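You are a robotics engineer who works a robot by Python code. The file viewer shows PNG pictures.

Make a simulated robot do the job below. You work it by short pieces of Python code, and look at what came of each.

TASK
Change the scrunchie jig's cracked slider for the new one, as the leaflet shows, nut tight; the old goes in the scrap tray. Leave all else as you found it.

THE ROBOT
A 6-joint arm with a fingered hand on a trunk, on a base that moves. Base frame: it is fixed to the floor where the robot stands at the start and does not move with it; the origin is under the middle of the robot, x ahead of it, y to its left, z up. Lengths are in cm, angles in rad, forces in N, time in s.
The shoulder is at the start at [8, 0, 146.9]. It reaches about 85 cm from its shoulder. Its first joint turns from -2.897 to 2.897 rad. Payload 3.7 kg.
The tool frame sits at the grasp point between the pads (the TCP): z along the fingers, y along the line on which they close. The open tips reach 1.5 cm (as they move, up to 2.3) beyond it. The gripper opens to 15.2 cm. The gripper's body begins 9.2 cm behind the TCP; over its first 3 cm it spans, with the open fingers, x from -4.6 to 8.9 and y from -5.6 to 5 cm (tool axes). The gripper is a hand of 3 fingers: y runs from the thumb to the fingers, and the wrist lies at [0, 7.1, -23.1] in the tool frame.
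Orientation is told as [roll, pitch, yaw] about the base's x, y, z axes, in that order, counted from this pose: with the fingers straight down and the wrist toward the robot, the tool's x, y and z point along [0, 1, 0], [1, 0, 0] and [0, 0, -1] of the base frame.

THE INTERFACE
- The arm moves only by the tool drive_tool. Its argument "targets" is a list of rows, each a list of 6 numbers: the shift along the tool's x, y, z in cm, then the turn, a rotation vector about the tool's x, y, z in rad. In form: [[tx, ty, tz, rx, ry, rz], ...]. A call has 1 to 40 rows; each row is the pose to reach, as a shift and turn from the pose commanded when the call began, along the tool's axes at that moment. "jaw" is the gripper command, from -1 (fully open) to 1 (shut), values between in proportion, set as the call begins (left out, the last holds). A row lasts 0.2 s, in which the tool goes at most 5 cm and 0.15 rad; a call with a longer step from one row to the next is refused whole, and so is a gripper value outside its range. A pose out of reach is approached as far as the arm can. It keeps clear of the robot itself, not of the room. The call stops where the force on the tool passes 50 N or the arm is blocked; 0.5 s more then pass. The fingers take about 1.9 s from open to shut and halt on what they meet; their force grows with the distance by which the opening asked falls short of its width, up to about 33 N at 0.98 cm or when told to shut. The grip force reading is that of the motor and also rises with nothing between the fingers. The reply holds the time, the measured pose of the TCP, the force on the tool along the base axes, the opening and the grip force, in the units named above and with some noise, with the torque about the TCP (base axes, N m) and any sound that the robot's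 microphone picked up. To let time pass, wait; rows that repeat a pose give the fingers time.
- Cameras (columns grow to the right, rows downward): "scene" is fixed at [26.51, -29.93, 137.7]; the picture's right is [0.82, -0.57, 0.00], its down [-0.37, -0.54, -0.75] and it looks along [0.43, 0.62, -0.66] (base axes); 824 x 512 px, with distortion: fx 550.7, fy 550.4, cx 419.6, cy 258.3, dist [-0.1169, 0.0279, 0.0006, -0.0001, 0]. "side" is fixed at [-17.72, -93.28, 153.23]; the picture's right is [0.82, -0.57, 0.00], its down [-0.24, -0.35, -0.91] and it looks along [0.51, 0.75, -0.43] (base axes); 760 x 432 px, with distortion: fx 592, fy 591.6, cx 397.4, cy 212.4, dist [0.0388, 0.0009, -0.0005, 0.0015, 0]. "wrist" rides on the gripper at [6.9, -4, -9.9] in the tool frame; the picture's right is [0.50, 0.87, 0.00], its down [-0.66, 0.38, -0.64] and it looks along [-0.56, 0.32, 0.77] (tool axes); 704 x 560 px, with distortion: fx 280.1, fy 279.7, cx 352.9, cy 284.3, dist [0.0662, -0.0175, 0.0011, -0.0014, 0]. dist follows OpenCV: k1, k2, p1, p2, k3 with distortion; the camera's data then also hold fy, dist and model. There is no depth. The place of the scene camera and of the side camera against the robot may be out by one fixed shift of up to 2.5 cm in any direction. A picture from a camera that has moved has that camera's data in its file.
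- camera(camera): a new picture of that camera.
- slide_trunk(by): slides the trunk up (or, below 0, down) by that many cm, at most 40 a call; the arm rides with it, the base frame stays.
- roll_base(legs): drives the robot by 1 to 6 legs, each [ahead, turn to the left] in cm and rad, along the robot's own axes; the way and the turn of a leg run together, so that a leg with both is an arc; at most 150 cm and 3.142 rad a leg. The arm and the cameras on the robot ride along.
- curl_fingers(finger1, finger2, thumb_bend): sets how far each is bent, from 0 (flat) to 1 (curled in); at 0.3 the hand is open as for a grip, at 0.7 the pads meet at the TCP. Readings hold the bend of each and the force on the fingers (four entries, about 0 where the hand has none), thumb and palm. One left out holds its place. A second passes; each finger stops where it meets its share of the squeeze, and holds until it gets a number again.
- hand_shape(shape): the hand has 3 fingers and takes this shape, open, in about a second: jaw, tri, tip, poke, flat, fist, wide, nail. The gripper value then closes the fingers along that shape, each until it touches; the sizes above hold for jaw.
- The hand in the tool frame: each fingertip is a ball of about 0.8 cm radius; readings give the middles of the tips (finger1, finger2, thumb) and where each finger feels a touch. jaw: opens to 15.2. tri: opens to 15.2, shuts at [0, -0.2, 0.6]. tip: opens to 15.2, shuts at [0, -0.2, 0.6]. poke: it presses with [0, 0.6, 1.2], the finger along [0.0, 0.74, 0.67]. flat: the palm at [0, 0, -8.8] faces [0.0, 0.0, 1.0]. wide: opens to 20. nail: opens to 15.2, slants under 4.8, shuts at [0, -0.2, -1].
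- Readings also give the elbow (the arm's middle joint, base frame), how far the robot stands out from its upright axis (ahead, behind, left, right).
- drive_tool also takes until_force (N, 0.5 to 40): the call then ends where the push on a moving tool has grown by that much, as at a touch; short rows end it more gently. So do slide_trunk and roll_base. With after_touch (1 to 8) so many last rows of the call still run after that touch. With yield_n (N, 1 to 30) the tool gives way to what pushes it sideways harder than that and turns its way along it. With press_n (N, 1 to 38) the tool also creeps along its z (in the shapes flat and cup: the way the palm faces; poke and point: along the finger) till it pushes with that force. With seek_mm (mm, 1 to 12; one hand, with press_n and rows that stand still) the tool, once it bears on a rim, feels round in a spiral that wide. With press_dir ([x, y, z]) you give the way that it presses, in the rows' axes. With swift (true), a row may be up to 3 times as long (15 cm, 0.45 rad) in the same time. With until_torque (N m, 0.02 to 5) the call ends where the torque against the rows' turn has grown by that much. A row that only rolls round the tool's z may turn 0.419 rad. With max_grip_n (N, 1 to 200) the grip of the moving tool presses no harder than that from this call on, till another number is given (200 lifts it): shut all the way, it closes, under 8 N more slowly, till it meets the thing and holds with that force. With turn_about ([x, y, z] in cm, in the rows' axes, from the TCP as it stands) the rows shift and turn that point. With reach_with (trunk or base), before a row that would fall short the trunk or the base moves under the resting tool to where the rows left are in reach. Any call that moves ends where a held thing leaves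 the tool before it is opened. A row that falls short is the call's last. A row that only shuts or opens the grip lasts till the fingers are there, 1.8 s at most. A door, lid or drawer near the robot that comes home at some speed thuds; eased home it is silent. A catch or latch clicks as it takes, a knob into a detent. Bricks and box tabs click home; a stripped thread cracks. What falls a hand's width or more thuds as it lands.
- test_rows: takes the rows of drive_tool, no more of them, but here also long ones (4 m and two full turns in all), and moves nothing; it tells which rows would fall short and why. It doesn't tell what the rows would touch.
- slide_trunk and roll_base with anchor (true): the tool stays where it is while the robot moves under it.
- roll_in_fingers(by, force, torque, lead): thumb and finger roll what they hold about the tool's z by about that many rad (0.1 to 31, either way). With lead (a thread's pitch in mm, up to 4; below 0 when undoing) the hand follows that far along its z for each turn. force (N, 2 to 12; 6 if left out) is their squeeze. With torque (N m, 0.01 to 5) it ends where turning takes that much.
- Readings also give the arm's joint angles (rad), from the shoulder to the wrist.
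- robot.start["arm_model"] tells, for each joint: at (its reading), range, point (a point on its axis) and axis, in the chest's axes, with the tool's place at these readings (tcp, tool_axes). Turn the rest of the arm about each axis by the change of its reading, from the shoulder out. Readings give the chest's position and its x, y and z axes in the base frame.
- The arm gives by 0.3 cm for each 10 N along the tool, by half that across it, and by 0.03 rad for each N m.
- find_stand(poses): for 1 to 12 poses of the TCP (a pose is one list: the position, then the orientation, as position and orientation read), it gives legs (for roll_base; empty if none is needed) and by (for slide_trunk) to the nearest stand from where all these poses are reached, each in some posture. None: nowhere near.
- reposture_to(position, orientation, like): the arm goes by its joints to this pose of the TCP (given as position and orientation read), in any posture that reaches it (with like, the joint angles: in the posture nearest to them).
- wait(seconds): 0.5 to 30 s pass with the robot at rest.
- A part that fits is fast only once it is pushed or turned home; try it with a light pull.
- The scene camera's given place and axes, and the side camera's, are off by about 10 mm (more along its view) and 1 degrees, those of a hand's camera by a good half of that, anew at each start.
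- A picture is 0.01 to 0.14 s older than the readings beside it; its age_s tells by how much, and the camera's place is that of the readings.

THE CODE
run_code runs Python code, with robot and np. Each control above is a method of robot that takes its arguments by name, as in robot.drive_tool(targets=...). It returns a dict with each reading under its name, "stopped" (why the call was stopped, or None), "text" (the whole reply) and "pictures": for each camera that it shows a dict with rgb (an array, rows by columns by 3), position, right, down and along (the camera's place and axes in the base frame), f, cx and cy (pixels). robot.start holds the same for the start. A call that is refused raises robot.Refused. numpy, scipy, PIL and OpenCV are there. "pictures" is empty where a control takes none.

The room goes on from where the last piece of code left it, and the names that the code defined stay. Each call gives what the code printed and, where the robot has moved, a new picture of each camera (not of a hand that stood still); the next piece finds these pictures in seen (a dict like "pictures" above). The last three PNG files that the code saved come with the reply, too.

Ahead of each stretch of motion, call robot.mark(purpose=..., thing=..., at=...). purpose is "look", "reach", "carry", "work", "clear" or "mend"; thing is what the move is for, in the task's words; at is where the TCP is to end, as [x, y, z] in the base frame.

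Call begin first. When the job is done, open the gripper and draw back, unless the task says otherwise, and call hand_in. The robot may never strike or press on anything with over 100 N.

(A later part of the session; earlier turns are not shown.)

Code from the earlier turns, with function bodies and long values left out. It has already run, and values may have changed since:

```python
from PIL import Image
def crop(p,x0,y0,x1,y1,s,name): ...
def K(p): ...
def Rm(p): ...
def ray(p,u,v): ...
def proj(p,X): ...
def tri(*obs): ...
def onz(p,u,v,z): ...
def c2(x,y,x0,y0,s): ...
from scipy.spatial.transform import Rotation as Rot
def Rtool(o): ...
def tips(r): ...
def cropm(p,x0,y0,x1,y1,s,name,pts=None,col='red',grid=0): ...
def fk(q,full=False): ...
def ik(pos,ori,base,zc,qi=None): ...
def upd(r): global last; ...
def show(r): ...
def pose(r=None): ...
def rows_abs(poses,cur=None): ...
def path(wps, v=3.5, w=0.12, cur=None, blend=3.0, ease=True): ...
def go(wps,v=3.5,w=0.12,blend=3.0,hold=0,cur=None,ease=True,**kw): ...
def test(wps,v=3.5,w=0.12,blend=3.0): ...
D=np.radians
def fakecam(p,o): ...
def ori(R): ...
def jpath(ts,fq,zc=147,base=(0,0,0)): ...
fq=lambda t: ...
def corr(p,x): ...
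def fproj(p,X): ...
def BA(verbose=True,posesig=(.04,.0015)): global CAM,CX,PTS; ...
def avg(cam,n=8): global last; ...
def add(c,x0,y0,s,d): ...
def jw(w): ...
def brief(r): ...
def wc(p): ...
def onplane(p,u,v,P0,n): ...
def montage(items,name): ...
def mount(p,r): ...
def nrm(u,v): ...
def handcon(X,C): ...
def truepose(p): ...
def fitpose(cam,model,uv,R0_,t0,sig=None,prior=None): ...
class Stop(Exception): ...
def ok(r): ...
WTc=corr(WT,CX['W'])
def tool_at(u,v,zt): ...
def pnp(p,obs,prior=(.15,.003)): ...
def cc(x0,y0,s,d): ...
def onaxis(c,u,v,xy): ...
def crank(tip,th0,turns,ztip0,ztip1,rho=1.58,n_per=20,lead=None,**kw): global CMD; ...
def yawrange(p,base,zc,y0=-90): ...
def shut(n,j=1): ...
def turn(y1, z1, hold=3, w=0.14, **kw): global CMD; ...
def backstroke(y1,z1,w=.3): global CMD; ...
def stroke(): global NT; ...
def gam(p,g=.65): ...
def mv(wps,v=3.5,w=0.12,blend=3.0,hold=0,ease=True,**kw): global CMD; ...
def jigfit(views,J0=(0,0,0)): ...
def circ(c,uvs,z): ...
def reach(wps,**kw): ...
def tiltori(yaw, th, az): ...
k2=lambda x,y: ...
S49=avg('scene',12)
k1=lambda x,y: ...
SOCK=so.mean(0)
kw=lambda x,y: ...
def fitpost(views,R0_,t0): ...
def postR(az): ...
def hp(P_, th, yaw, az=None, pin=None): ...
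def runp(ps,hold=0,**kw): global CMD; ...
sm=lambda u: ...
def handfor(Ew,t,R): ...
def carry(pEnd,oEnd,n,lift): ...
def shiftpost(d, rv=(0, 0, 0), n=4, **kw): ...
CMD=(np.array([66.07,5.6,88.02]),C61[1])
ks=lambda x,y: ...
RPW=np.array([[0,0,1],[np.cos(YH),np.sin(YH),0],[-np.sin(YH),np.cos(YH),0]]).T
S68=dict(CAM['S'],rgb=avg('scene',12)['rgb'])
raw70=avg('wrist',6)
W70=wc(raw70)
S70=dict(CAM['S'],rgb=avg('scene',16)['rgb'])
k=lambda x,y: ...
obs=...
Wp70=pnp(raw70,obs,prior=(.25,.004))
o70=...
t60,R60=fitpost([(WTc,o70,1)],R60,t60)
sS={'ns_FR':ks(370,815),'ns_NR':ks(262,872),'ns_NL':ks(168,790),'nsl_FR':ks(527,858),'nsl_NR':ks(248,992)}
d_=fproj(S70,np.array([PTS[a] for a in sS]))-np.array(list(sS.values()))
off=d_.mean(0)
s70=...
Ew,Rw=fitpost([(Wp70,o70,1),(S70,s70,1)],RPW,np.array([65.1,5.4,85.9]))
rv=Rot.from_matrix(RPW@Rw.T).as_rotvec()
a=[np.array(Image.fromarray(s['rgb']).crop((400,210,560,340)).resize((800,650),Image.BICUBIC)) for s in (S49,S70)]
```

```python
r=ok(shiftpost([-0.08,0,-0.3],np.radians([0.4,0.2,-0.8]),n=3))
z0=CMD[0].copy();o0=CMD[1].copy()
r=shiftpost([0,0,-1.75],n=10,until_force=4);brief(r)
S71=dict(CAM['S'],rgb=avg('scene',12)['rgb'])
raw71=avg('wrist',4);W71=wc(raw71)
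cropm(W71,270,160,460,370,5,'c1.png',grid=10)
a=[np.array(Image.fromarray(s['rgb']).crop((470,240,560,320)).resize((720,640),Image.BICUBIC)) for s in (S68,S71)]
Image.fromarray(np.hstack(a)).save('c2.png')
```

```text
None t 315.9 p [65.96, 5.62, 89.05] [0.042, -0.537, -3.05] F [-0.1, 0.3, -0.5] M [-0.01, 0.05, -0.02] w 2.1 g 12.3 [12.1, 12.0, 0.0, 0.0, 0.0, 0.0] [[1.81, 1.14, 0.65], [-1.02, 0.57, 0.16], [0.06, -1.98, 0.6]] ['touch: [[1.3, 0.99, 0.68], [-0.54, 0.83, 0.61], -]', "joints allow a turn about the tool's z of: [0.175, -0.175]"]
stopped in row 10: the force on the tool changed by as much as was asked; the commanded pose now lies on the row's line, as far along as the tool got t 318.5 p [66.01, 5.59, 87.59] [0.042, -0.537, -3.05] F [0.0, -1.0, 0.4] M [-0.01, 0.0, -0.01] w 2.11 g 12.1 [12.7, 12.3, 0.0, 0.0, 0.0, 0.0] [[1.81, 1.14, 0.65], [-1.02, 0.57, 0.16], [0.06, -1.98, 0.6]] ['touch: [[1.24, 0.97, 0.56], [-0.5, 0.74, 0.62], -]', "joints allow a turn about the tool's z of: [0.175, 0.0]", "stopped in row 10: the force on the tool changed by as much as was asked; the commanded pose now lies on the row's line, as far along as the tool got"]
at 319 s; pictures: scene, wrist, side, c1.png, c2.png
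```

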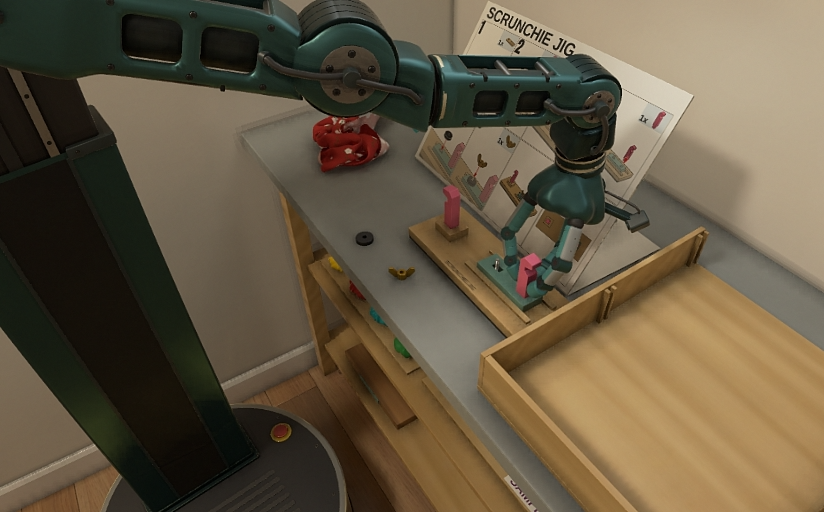

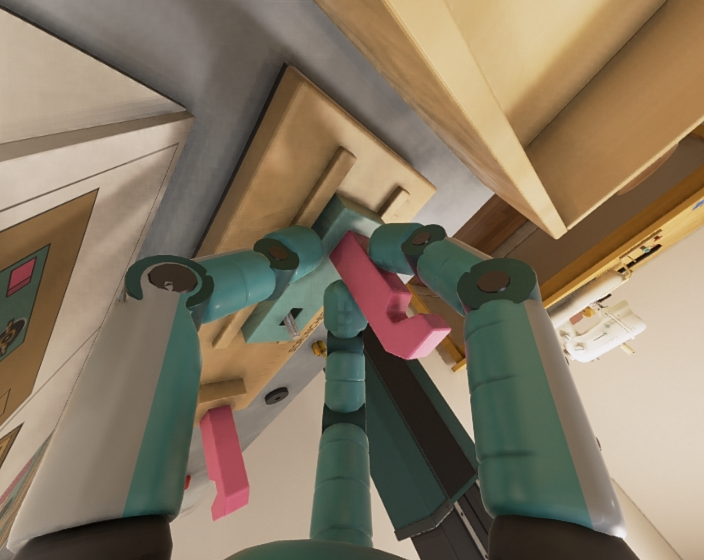

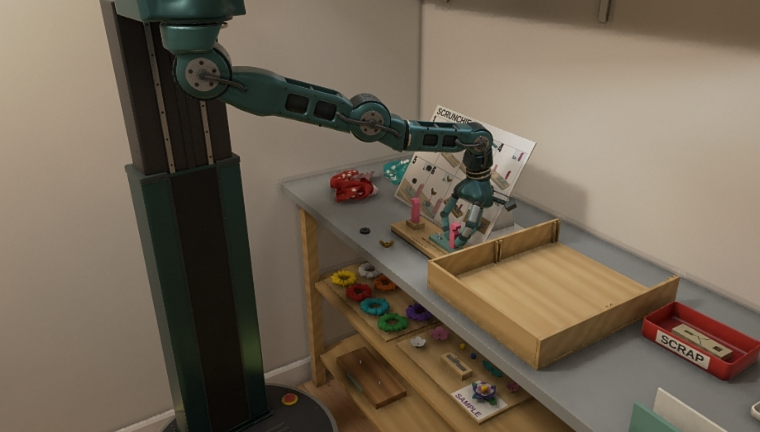

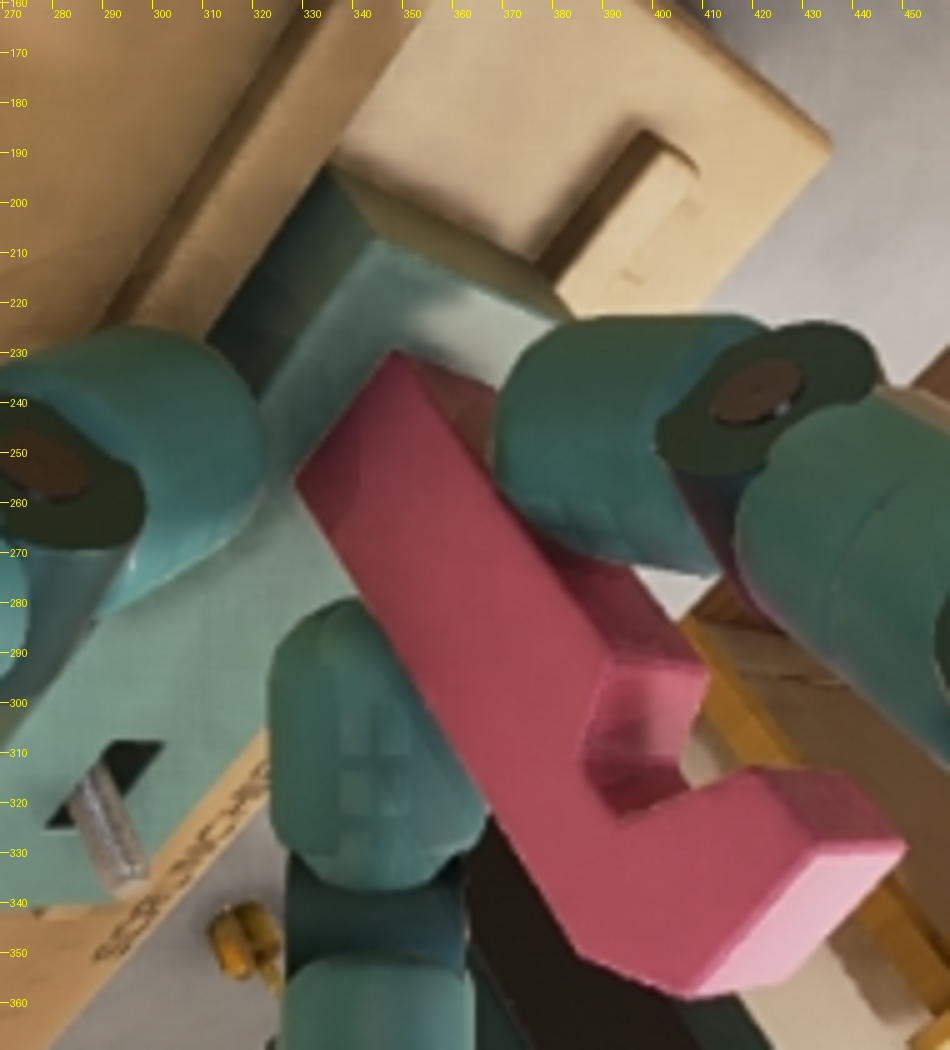

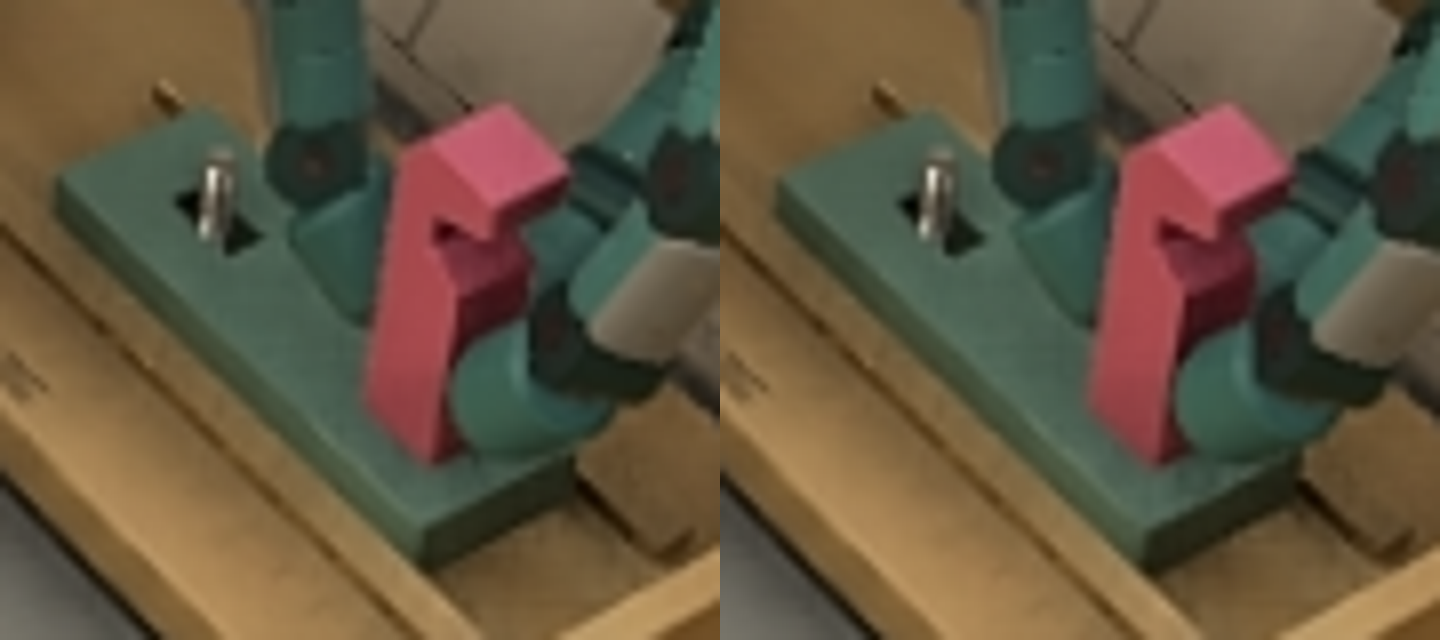

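```python
CMD=(z0-[0,0,1.45],o0)
robot.mark(purpose='reach',thing='post',at=[64.9,4.9,93.4])
r=ok(upd(robot.curl_fingers(finger1=0.55,finger2=0.58)))
wp=[[66.05,5.5,89.5,*o0],[66.0,5.3,93.0,0.01,D(-10),D(-178)],[64.85,4.85,94.3,0,0,D(-180)]]
print(reach(wp))
r=ok(mv(wp,v=1.3,w=.08,blend=1.2,until_force=4))
r=ok(upd(robot.drive_tool(targets=[[0]*6],jaw=1,max_grip_n=30)))
raw72=avg('wrist',6);W72=wc(raw72);print(truepose(raw72))
cropm(W72,240,130,480,370,4,'c1.png',grid=10)
S72=dict(CAM['S'],rgb=avg('scene',16)['rgb']);cropm(S72,495,205,575,315,9,'c2.png',grid=5)
```

```text
None t 319.6 p [66.01, 5.59, 87.54] [0.04, -0.537, -3.048] F [0.0, -0.4, 0.0] M [0.0, 0.01, -0.04] w 3.56 g 0.2 [0.0, 0.0, 0.0, 0.1, 0.0, 0.0] [[3.22, 1.81, 0.57], [-2.87, 1.7, 0.43], [0.06, -1.98, 0.6]] ['mean force: [0.22, -0.11, 0.24]']
(True, 'every row is in reach')
None t 323.0 p [64.9, 4.69, 94.31] [-0.003, -0.007, -3.136] F [0.5, 0.6, 0.2] M [0.01, -0.01, 0.01] w 3.52 g 0.0 [0.0, 0.0, 0.1, 0.0, 0.0, 0.0] [[3.22, 1.81, 0.57], [-2.93, 1.73, 0.56], [0.06, -1.98, 0.6]] ["joints allow a turn about the tool's z of: [0.175, -1.047]"]
None t 325.1 p [64.9, 4.7, 94.29] [-0.005, -0.009, -3.134] F [-0.1, 0.2, 0.3] M [0.02, -0.01, 0.04] w 0.03 g 11.3 [0.0, 0.0, 0.0, 0.0, 0.0, 0.0] [[0.77, 0.54, 0.78], [-0.83, 0.46, 0.84], [-0.01, -0.62, 0.7]] ['mean force: [0.05, -0.08, -0.15]', "joints allow a turn about the tool's z of: [0.175, -1.047]"]
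(array([64.74645164,  4.86975848, 94.26489123]), array([-1.95712957e-03, -7.75385987e-03, -3.13484598e+00]))
at 325 s; pictures: scene, wrist, side, c1.png, c2.png
```

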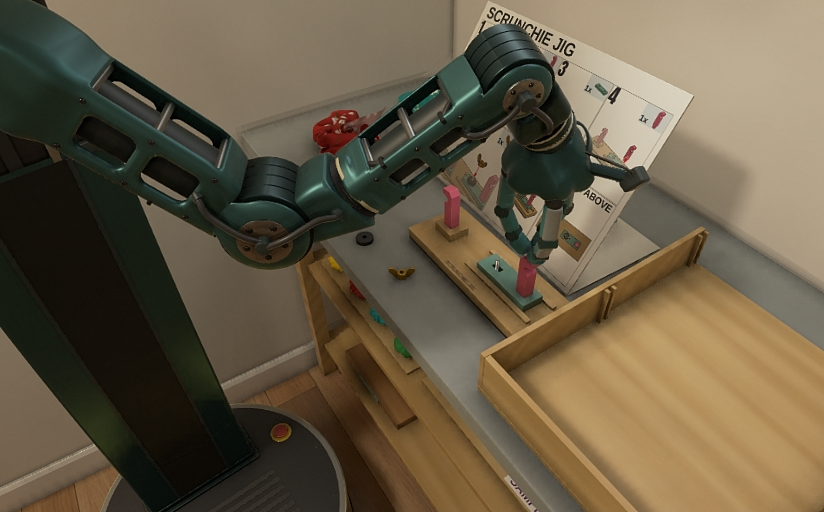

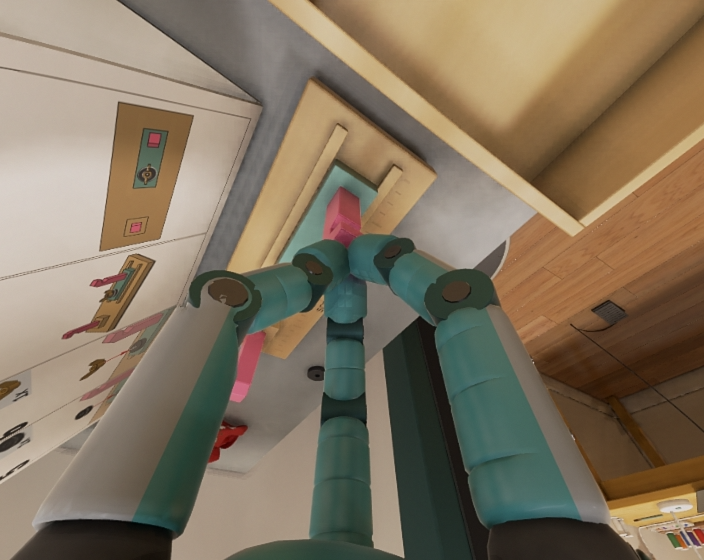

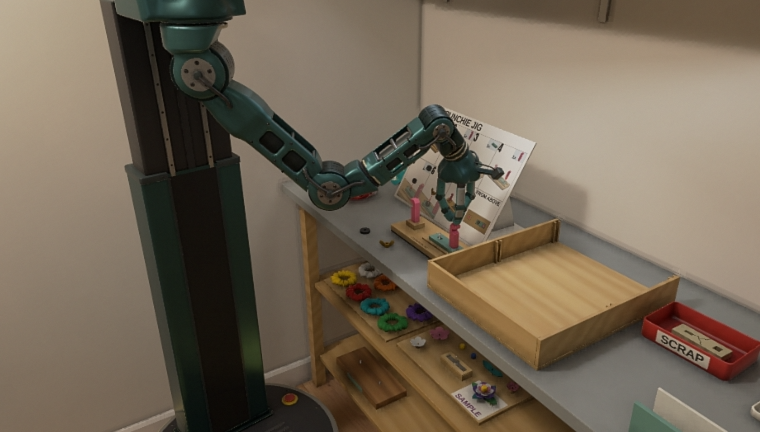

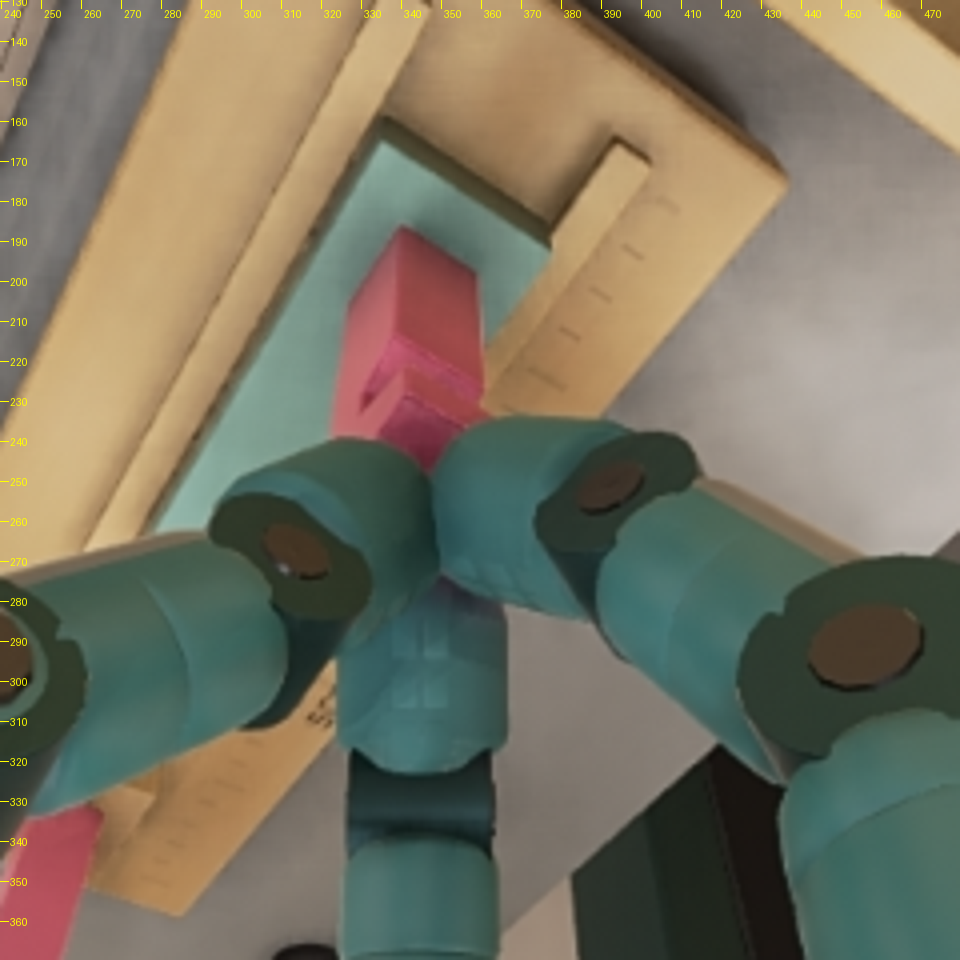

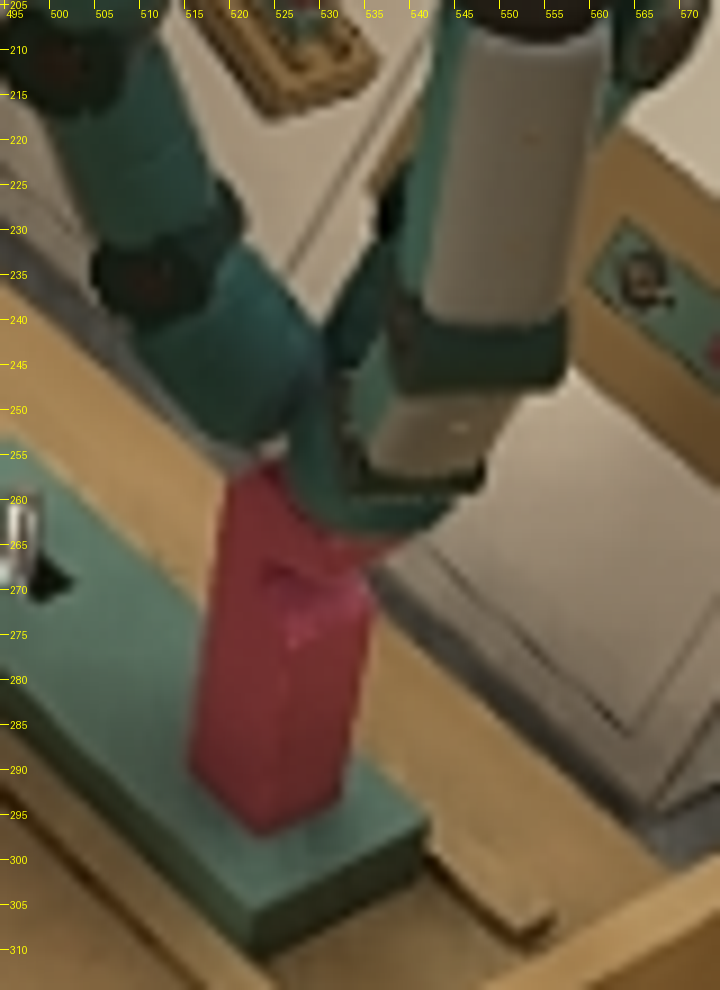

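```python
k=lambda x,y:c2(x,y,240,130,4)
obs={'railN':k(652,160),'bdNR':k(790,183),'railFR':(348.5,130.5),'bdFL':k(183,915),'bdFR':(311,79)}
Wp72=pnp(raw72,obs,prior=(.25,.004));print((fproj(Wp72,np.array([PTS[a] for a in obs]))-np.array(list(obs.values()))).round(1).tolist())
for n,uv,z in [('shF',(402,226),85.5),('shF_',(477,272),85.5),('shB',(347,305),85.5),('n0',(398,333),89.36),('hk1',(408,370),90.82),('hk2',(408,392),91.56)]:
    print(n,onz(Wp72,*k(*uv),z),tool_at(*k(*uv),94.35-z).round(2))
print(Wp72['position']-W72['position'])
```

```text
pnp shift [0.15 0.3  0.09] res 0.7
[[0.1, 0.7], [-0.0, -0.0], [-0.2, -0.4], [0.7, -0.1], [-0.3, -0.1]]
shF [65.67  4.55 85.5 ] [ 0.61 -0.86  8.85]
shF_ [64.19  4.58 85.5 ] [0.57 0.62 8.85]
shB [65.82  6.24 85.5 ] [-1.07 -1.03  8.85]
n0 [65.64  4.52 89.36] [ 0.63 -0.8   4.99]
hk1 [65.59  4.25 90.82] [ 0.9  -0.74  3.53]
hk2 [65.63  4.16 91.56] [ 0.99 -0.77  2.79]
[0.14701693 0.2952154  0.09268654]
at 325 s; pictures: none, as the robot has not moved
```

```python
robot.mark(purpose='work',thing='post',at=[64.85,4.7,93.0])
x,y=CMD[0][0]+0.03,CMD[0][1]-0.15
r=mv([[x,y,93.9,D(-180)],[x,y,91.4,D(-180)]],v=0.2,blend=.1,until_force=29);brief(r)
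raw73=avg('wrist',3);W73=wc(raw73)
cropm(W73,240,130,480,370,4,'c1.png',grid=10)
S73=dict(CAM['S'],rgb=avg('scene',12)['rgb'])
a=[np.array(Image.fromarray(s['rgb']).crop((470,225,560,320)).resize((720,760),Image.BICUBIC)) for s in (S72,S73)]
Image.fromarray(np.hstack(a)).save('c2.png')
```

```text
stopped in row 16: the force on the tool changed by as much as was asked; the commanded pose now lies on the row's line, as far along as the tool got t 328.7 p [65.39, 4.47, 93.48] [-0.004, 0.02, -3.135] F [0.1, 0.0, 3.5] M [0.0, 0.01, 0.01] w 0.03 g 30.0 [0.1, 0.1, 0.1, 0.0, 0.1, 0.1] [[0.6, 0.22, 0.47], [-0.56, 0.3, 0.54], [-0.03, -0.49, 0.65]] ["joints allow a turn about the tool's z of: [0.175, -1.222]", "stopped in row 16: the force on the tool changed by as much as was asked; the commanded pose now lies on the row's line, as far along as the tool got"]
at 329 s; pictures: scene, wrist, side, c1.png, c2.png
```

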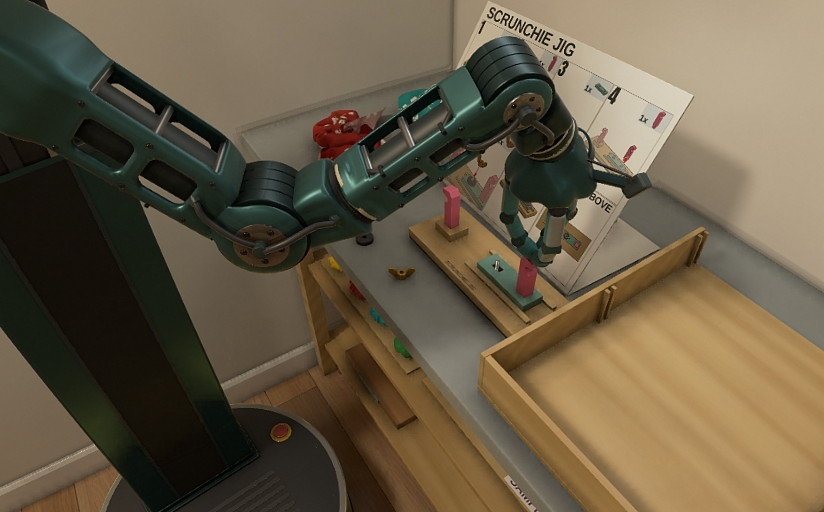

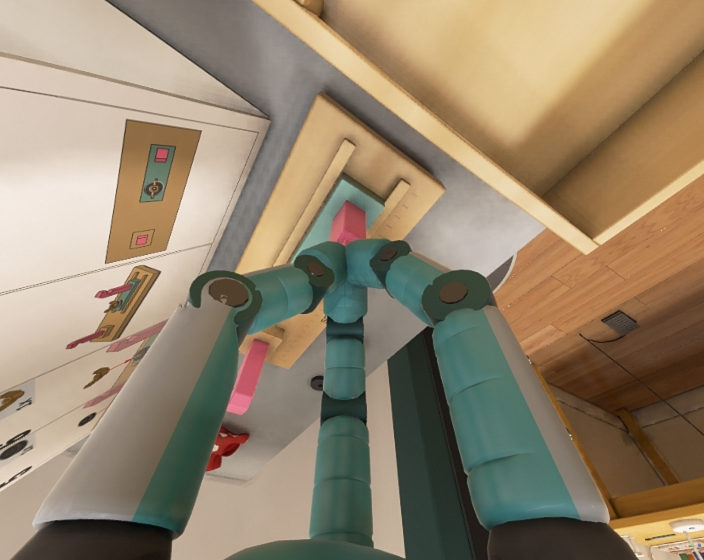

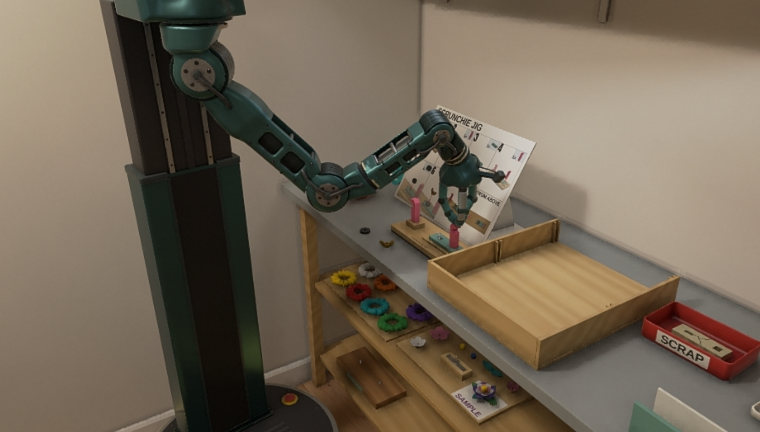

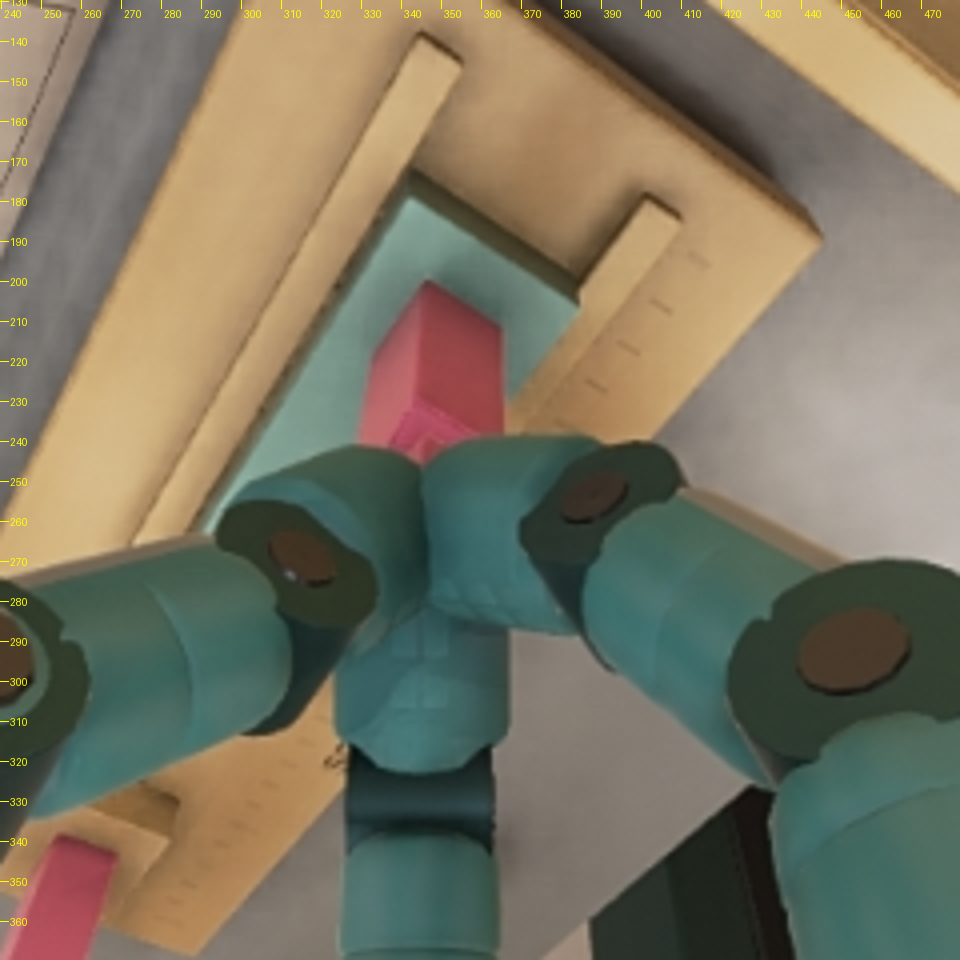

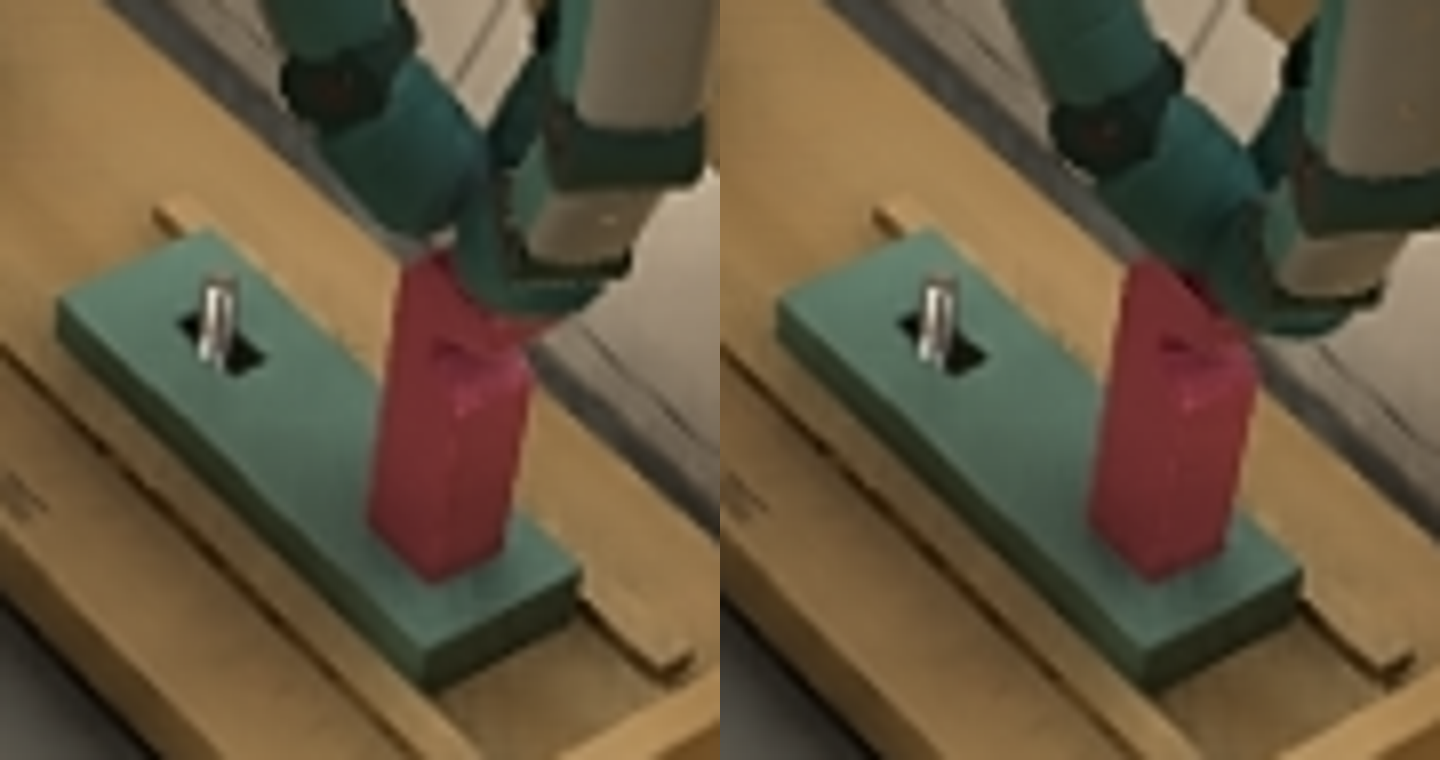

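```python
robot.mark(purpose='work',thing='post',at=[65.8,5.15,89.3])
r=ok(mv([[65.5,4.7,94.1,D(-180.5)]],v=.5,max_grip_n=10))
r=ok(upd(robot.drive_tool(targets=[[0]*6],jaw=jw(4.6))))
r=ok(mv([[65.8,5.1,92.5,D(-182)],[65.8,5.15,89.3,D(-182.3)]],v=1.3,blend=1,until_force=3))
raw74=avg('wrist',4);W74=wc(raw74)
cropm(W74,240,150,480,390,4,'c1.png',grid=10)
```

```text
None t 329.7 p [65.4, 4.69, 93.86] [0.0, -0.001, 3.133] F [-0.4, 0.1, 0.1] M [0.0, 0.01, -0.02] w 0.03 g 11.6 [0.1, 0.1, 0.0, 0.0, 0.0, 0.1] [[0.63, 0.37, 0.63], [-0.61, 0.41, 0.53], [0.05, -0.59, 0.57]] ["joints allow a turn about the tool's z of: [0.175, -1.222]"]
None t 330.7 p [65.42, 4.69, 93.86] [0.0, -0.001, 3.133] F [0.0, 0.4, 0.0] M [0.02, -0.01, 0.01] w 4.68 g 0.0 [0.0, 0.0, 0.0, 0.0, 0.1, 0.0] [[2.67, 1.54, 0.65], [-2.68, 1.58, 0.54], [0.0, -3.14, 0.61]] ['mean force: [0.02, -0.11, 0.09]', "joints allow a turn about the tool's z of: [0.175, -1.222]"]
None t 333.4 p [65.85, 5.08, 89.16] [0.006, 0.001, 3.104] F [-0.1, 0.3, -1.1] M [-0.01, -0.01, 0.03] w 4.72 g 0.1 [0.0, 0.1, 0.0, 0.1, 0.0, 0.0] [[2.63, 1.57, 0.57], [-2.68, 1.58, 0.54], [0.0, -3.14, 0.61]] ["joints allow a turn about the tool's z of: [0.175, -1.92]"]
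at 333 s; pictures: scene, wrist, side, c1.png
```

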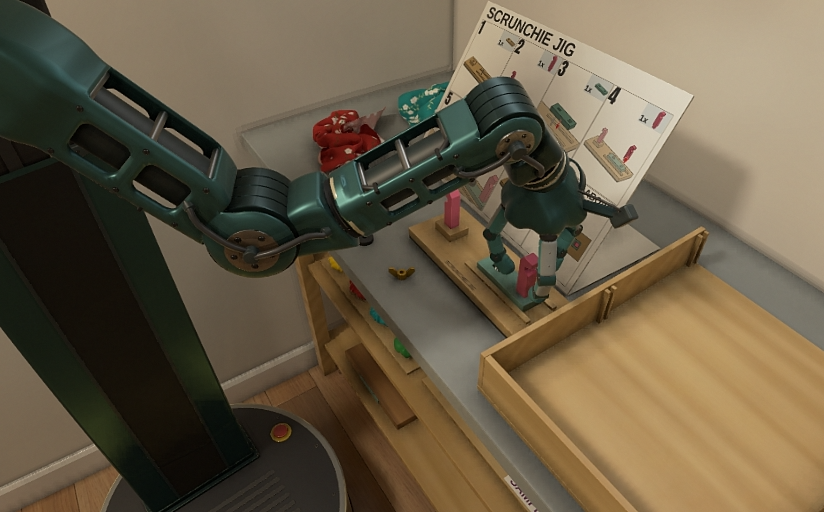

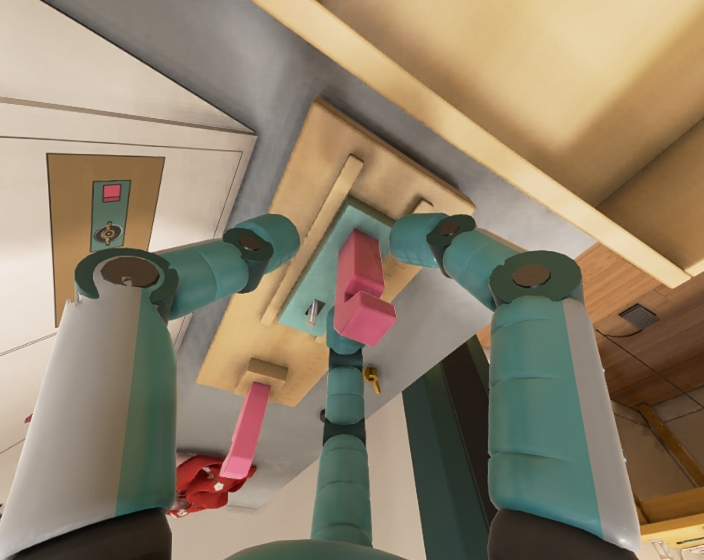

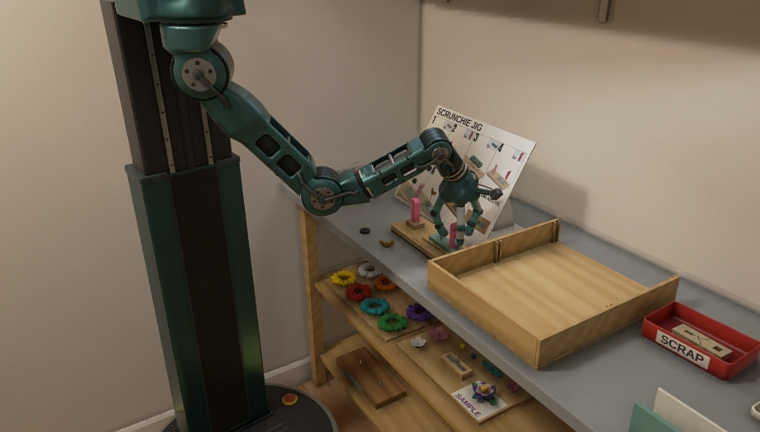

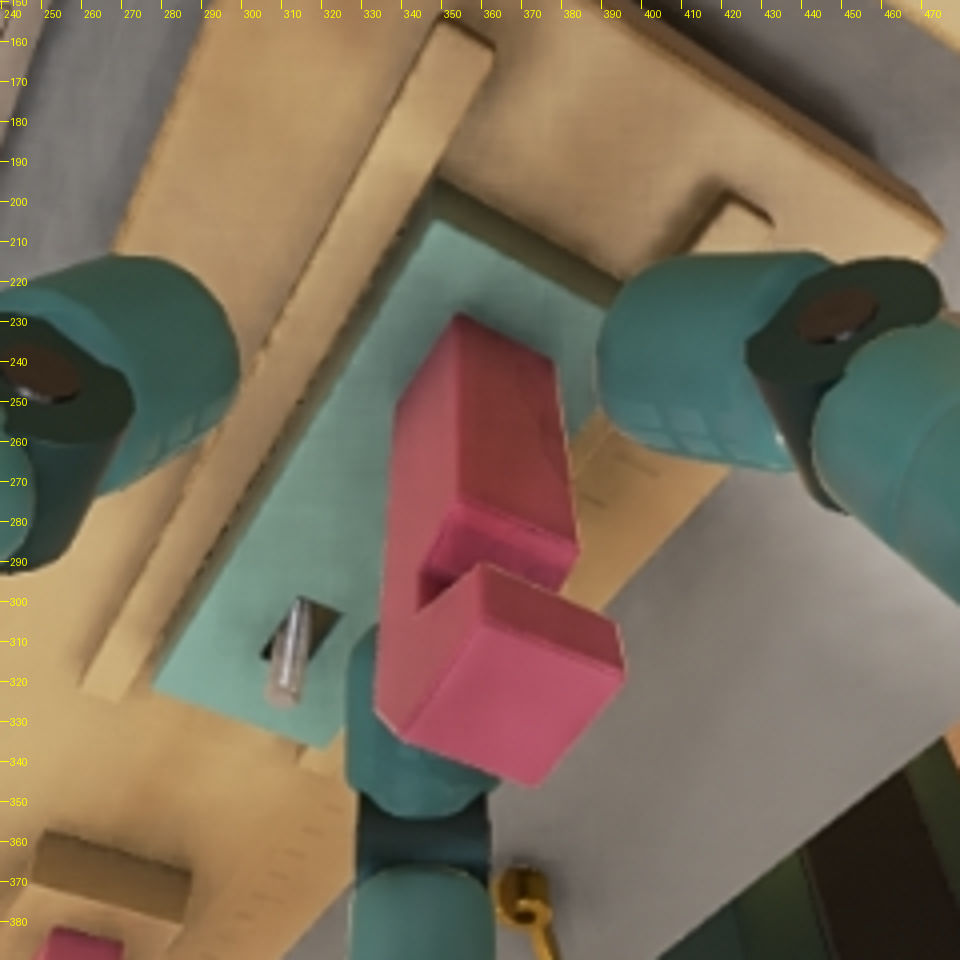

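```python
k=lambda x,y:c2(x,y,240,150,4)
o74={'shF':k(460,313),'shF_':k(553,360),'shB':k(396,405),'n0':k(457,506),'n0_':k(580,550),'n2':k(419,612),'hk1':k(482,563),'hk1_':k(617,622),'hk2':k(480,622),'hk2_':k(626,675),'top':k(402,738),'top_':k(535,788),'ch':k(376,707)}
R74=Rtool(CMD[1]).T@RPW
t74,R74=fitpost([(WTc,o74,1)],R74,np.array([0,.9,4.9]))
pp=R74.T@(np.array([0,.88,.6])-t74);print('pinch in post frame',pp.round(2))
d=-(pp[1]*RPW[:,1]+pp[2]*RPW[:,2]);print(d)
if np.linalg.norm(d)>.12: ok(mv([[*(CMD[0]+d),CMD[1][2]]],jaw=jw(3.0)))
else: ok(upd(robot.drive_tool(targets=[[0]*6],jaw=jw(3.0))))
r=ok(upd(robot.curl_fingers(finger1=0.8,finger2=0.8)))
if min(r['finger forces'][:2])<2.5: r=ok(upd(robot.curl_fingers(finger1=0.8,finger2=0.8)))
S75=dict(CAM['S'],rgb=avg('scene',12)['rgb']);W75=wc(avg('wrist',4))
r=runp([(CMD[0]+[0,0,.05*i],CMD[1]) for i in range(1,8)],until_force=2.0);brief(r)
S76=dict(CAM['S'],rgb=avg('scene',12)['rgb']);W76=wc(avg('wrist',4))
a=[np.array(Image.fromarray(s['rgb']).crop((470,240,560,320)).resize((720,640),Image.BICUBIC)) for s in (S75,S76)]
Image.fromarray(np.hstack(a)).save('c2.png')
a=[np.array(Image.fromarray(s['rgb']).crop((270,180,410,360)).resize((700,900),Image.BICUBIC)) for s in (W75,W76)]
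Image.fromarray(np.hstack(a)).save('c1.png')
```

```text
end [0.03 0.77 4.89] a [-0.017  0.007 -1.   ] h [ 1.    -0.009 -0.017] res 2.5 sd [0.028 0.022 0.041 0.003 0.004 0.006]
pinch in post frame [ 4.3   0.05 -0.08]
[ 0.07793085  0.04490723 -0.        ]
None t 334.8 p [65.85, 5.08, 89.17] [0.006, 0.001, 3.104] F [0.5, 0.6, -0.2] M [-0.04, -0.02, 0.02] w 2.95 g 0.1 [0.0, 0.1, 0.0, 0.1, 0.0, 0.0] [[1.8, 0.88, 0.52], [-1.62, 1.01, 0.44], [0.03, -2.19, 0.49]] ['mean force: [-0.14, -0.05, 0.04]', "joints allow a turn about the tool's z of: [0.175, -1.92]"]
None t 335.8 p [65.85, 5.08, 89.16] [0.006, 0.001, 3.104] F [-0.2, -0.1, 0.2] M [-0.01, -0.03, -0.02] w 2.08 g 4.8 [4.9, 4.9, 0.0, 0.1, 0.0, 0.0] [[1.46, 0.91, 0.5], [-1.49, 0.92, 0.49], [-0.02, -2.4, 0.65]] ['mean force: [-0.28, -0.04, 0.0]', 'touch: [[0.94, 0.87, 0.52], [-0.9, 0.91, 0.52], -]']
None t 337.4 p [65.74, 5.05, 89.37] [0.006, 0.001, 3.104] F [0.4, 0.1, 0.8] M [0.02, 0.0, -0.01] w 2.08 g 5.0 [4.9, 4.8, 0.0, 0.1, 0.0, 0.0] [[1.46, 0.91, 0.5], [-1.49, 0.92, 0.49], [-0.02, -2.4, 0.65]] ['touch: [[0.81, 0.94, 0.56], [-0.87, 0.97, 0.48], -]', "joints allow a turn about the tool's z of: [0.175, -1.571]"]
at 337 s; pictures: scene, wrist, side, c2.png, c1.png
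```

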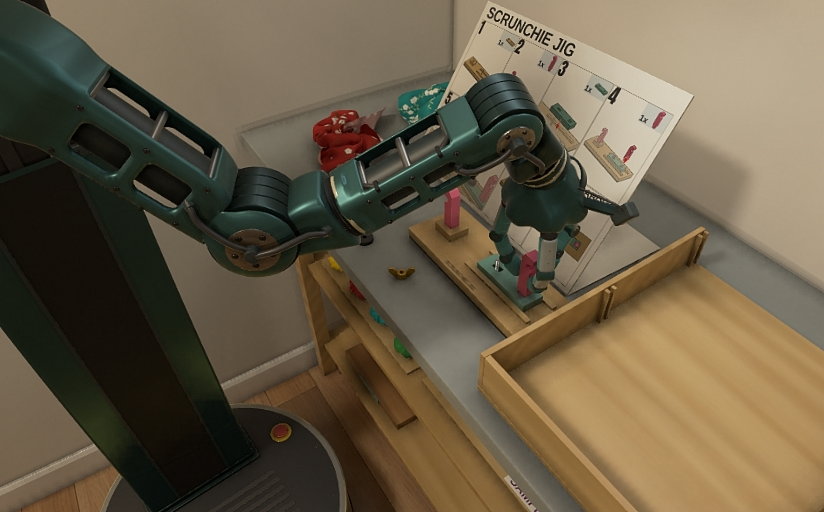

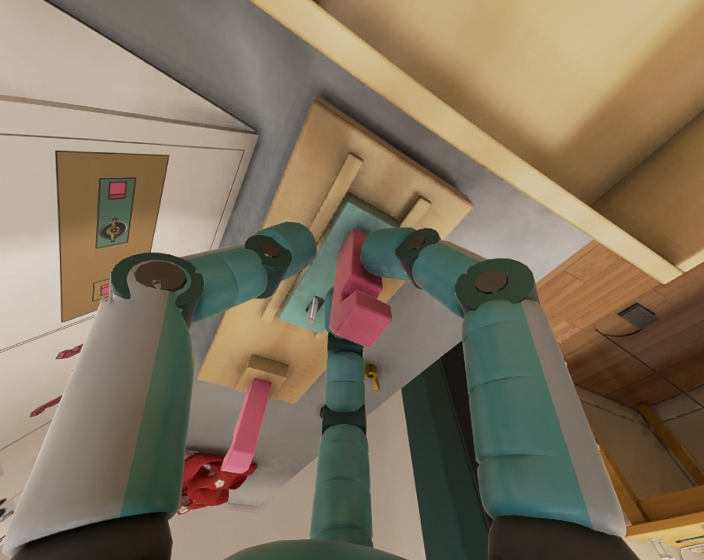

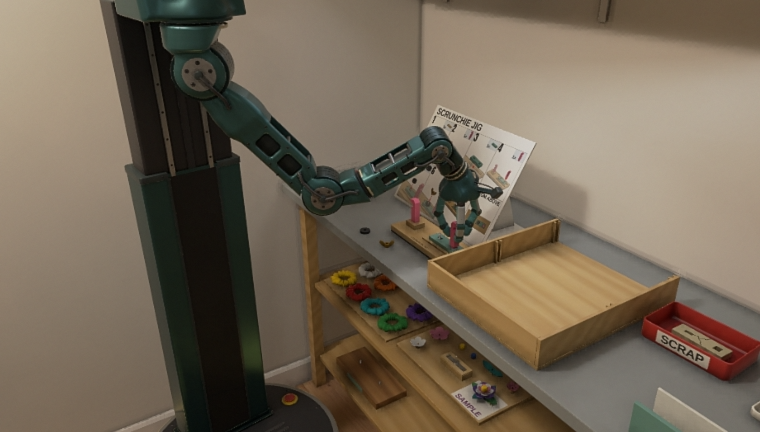

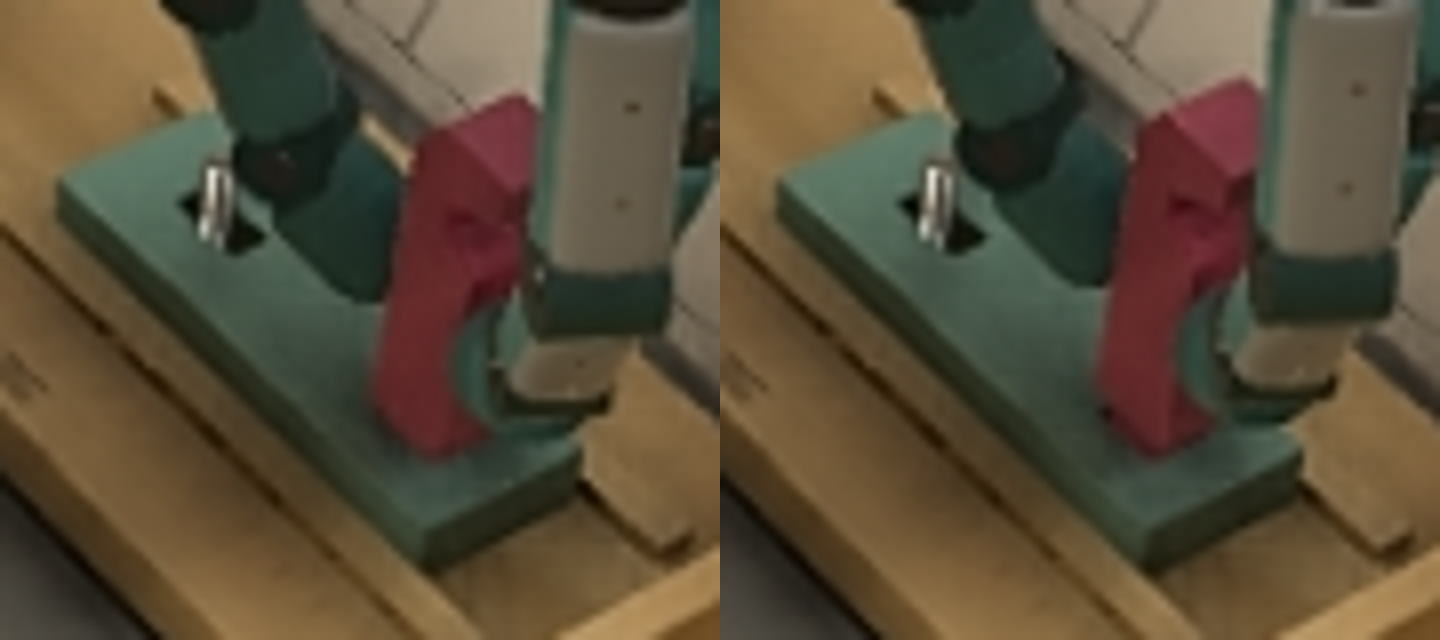

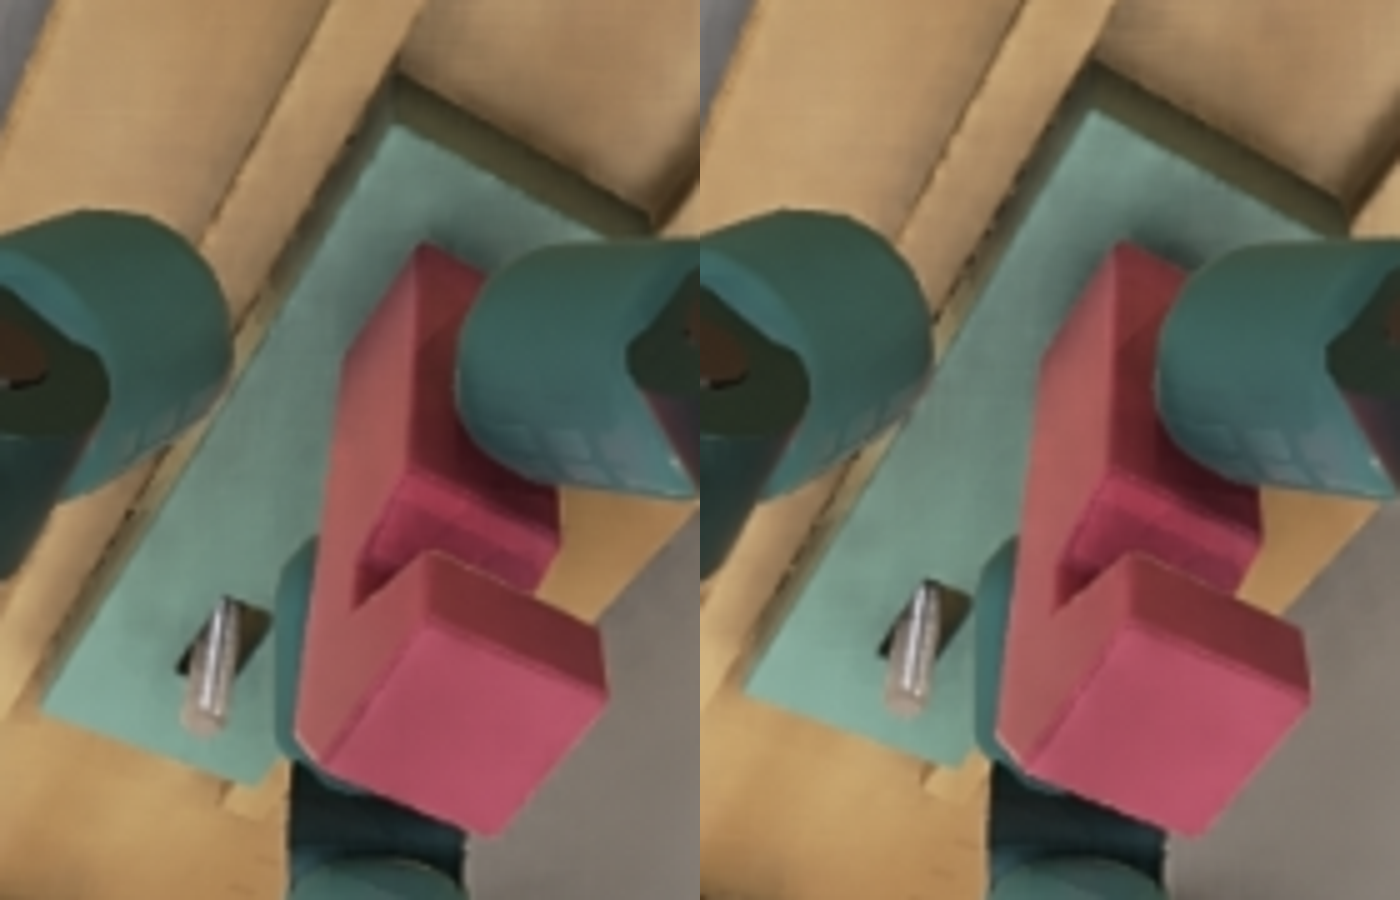

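```python
raw76=avg('wrist',8);cropm(raw76,260,270,350,350,11,'c1.png',grid=5)
cropm(raw76,300,140,480,260,5.5,'c2.png',grid=10)
```

```text
at 337 s; pictures: c1.png, c2.png
```

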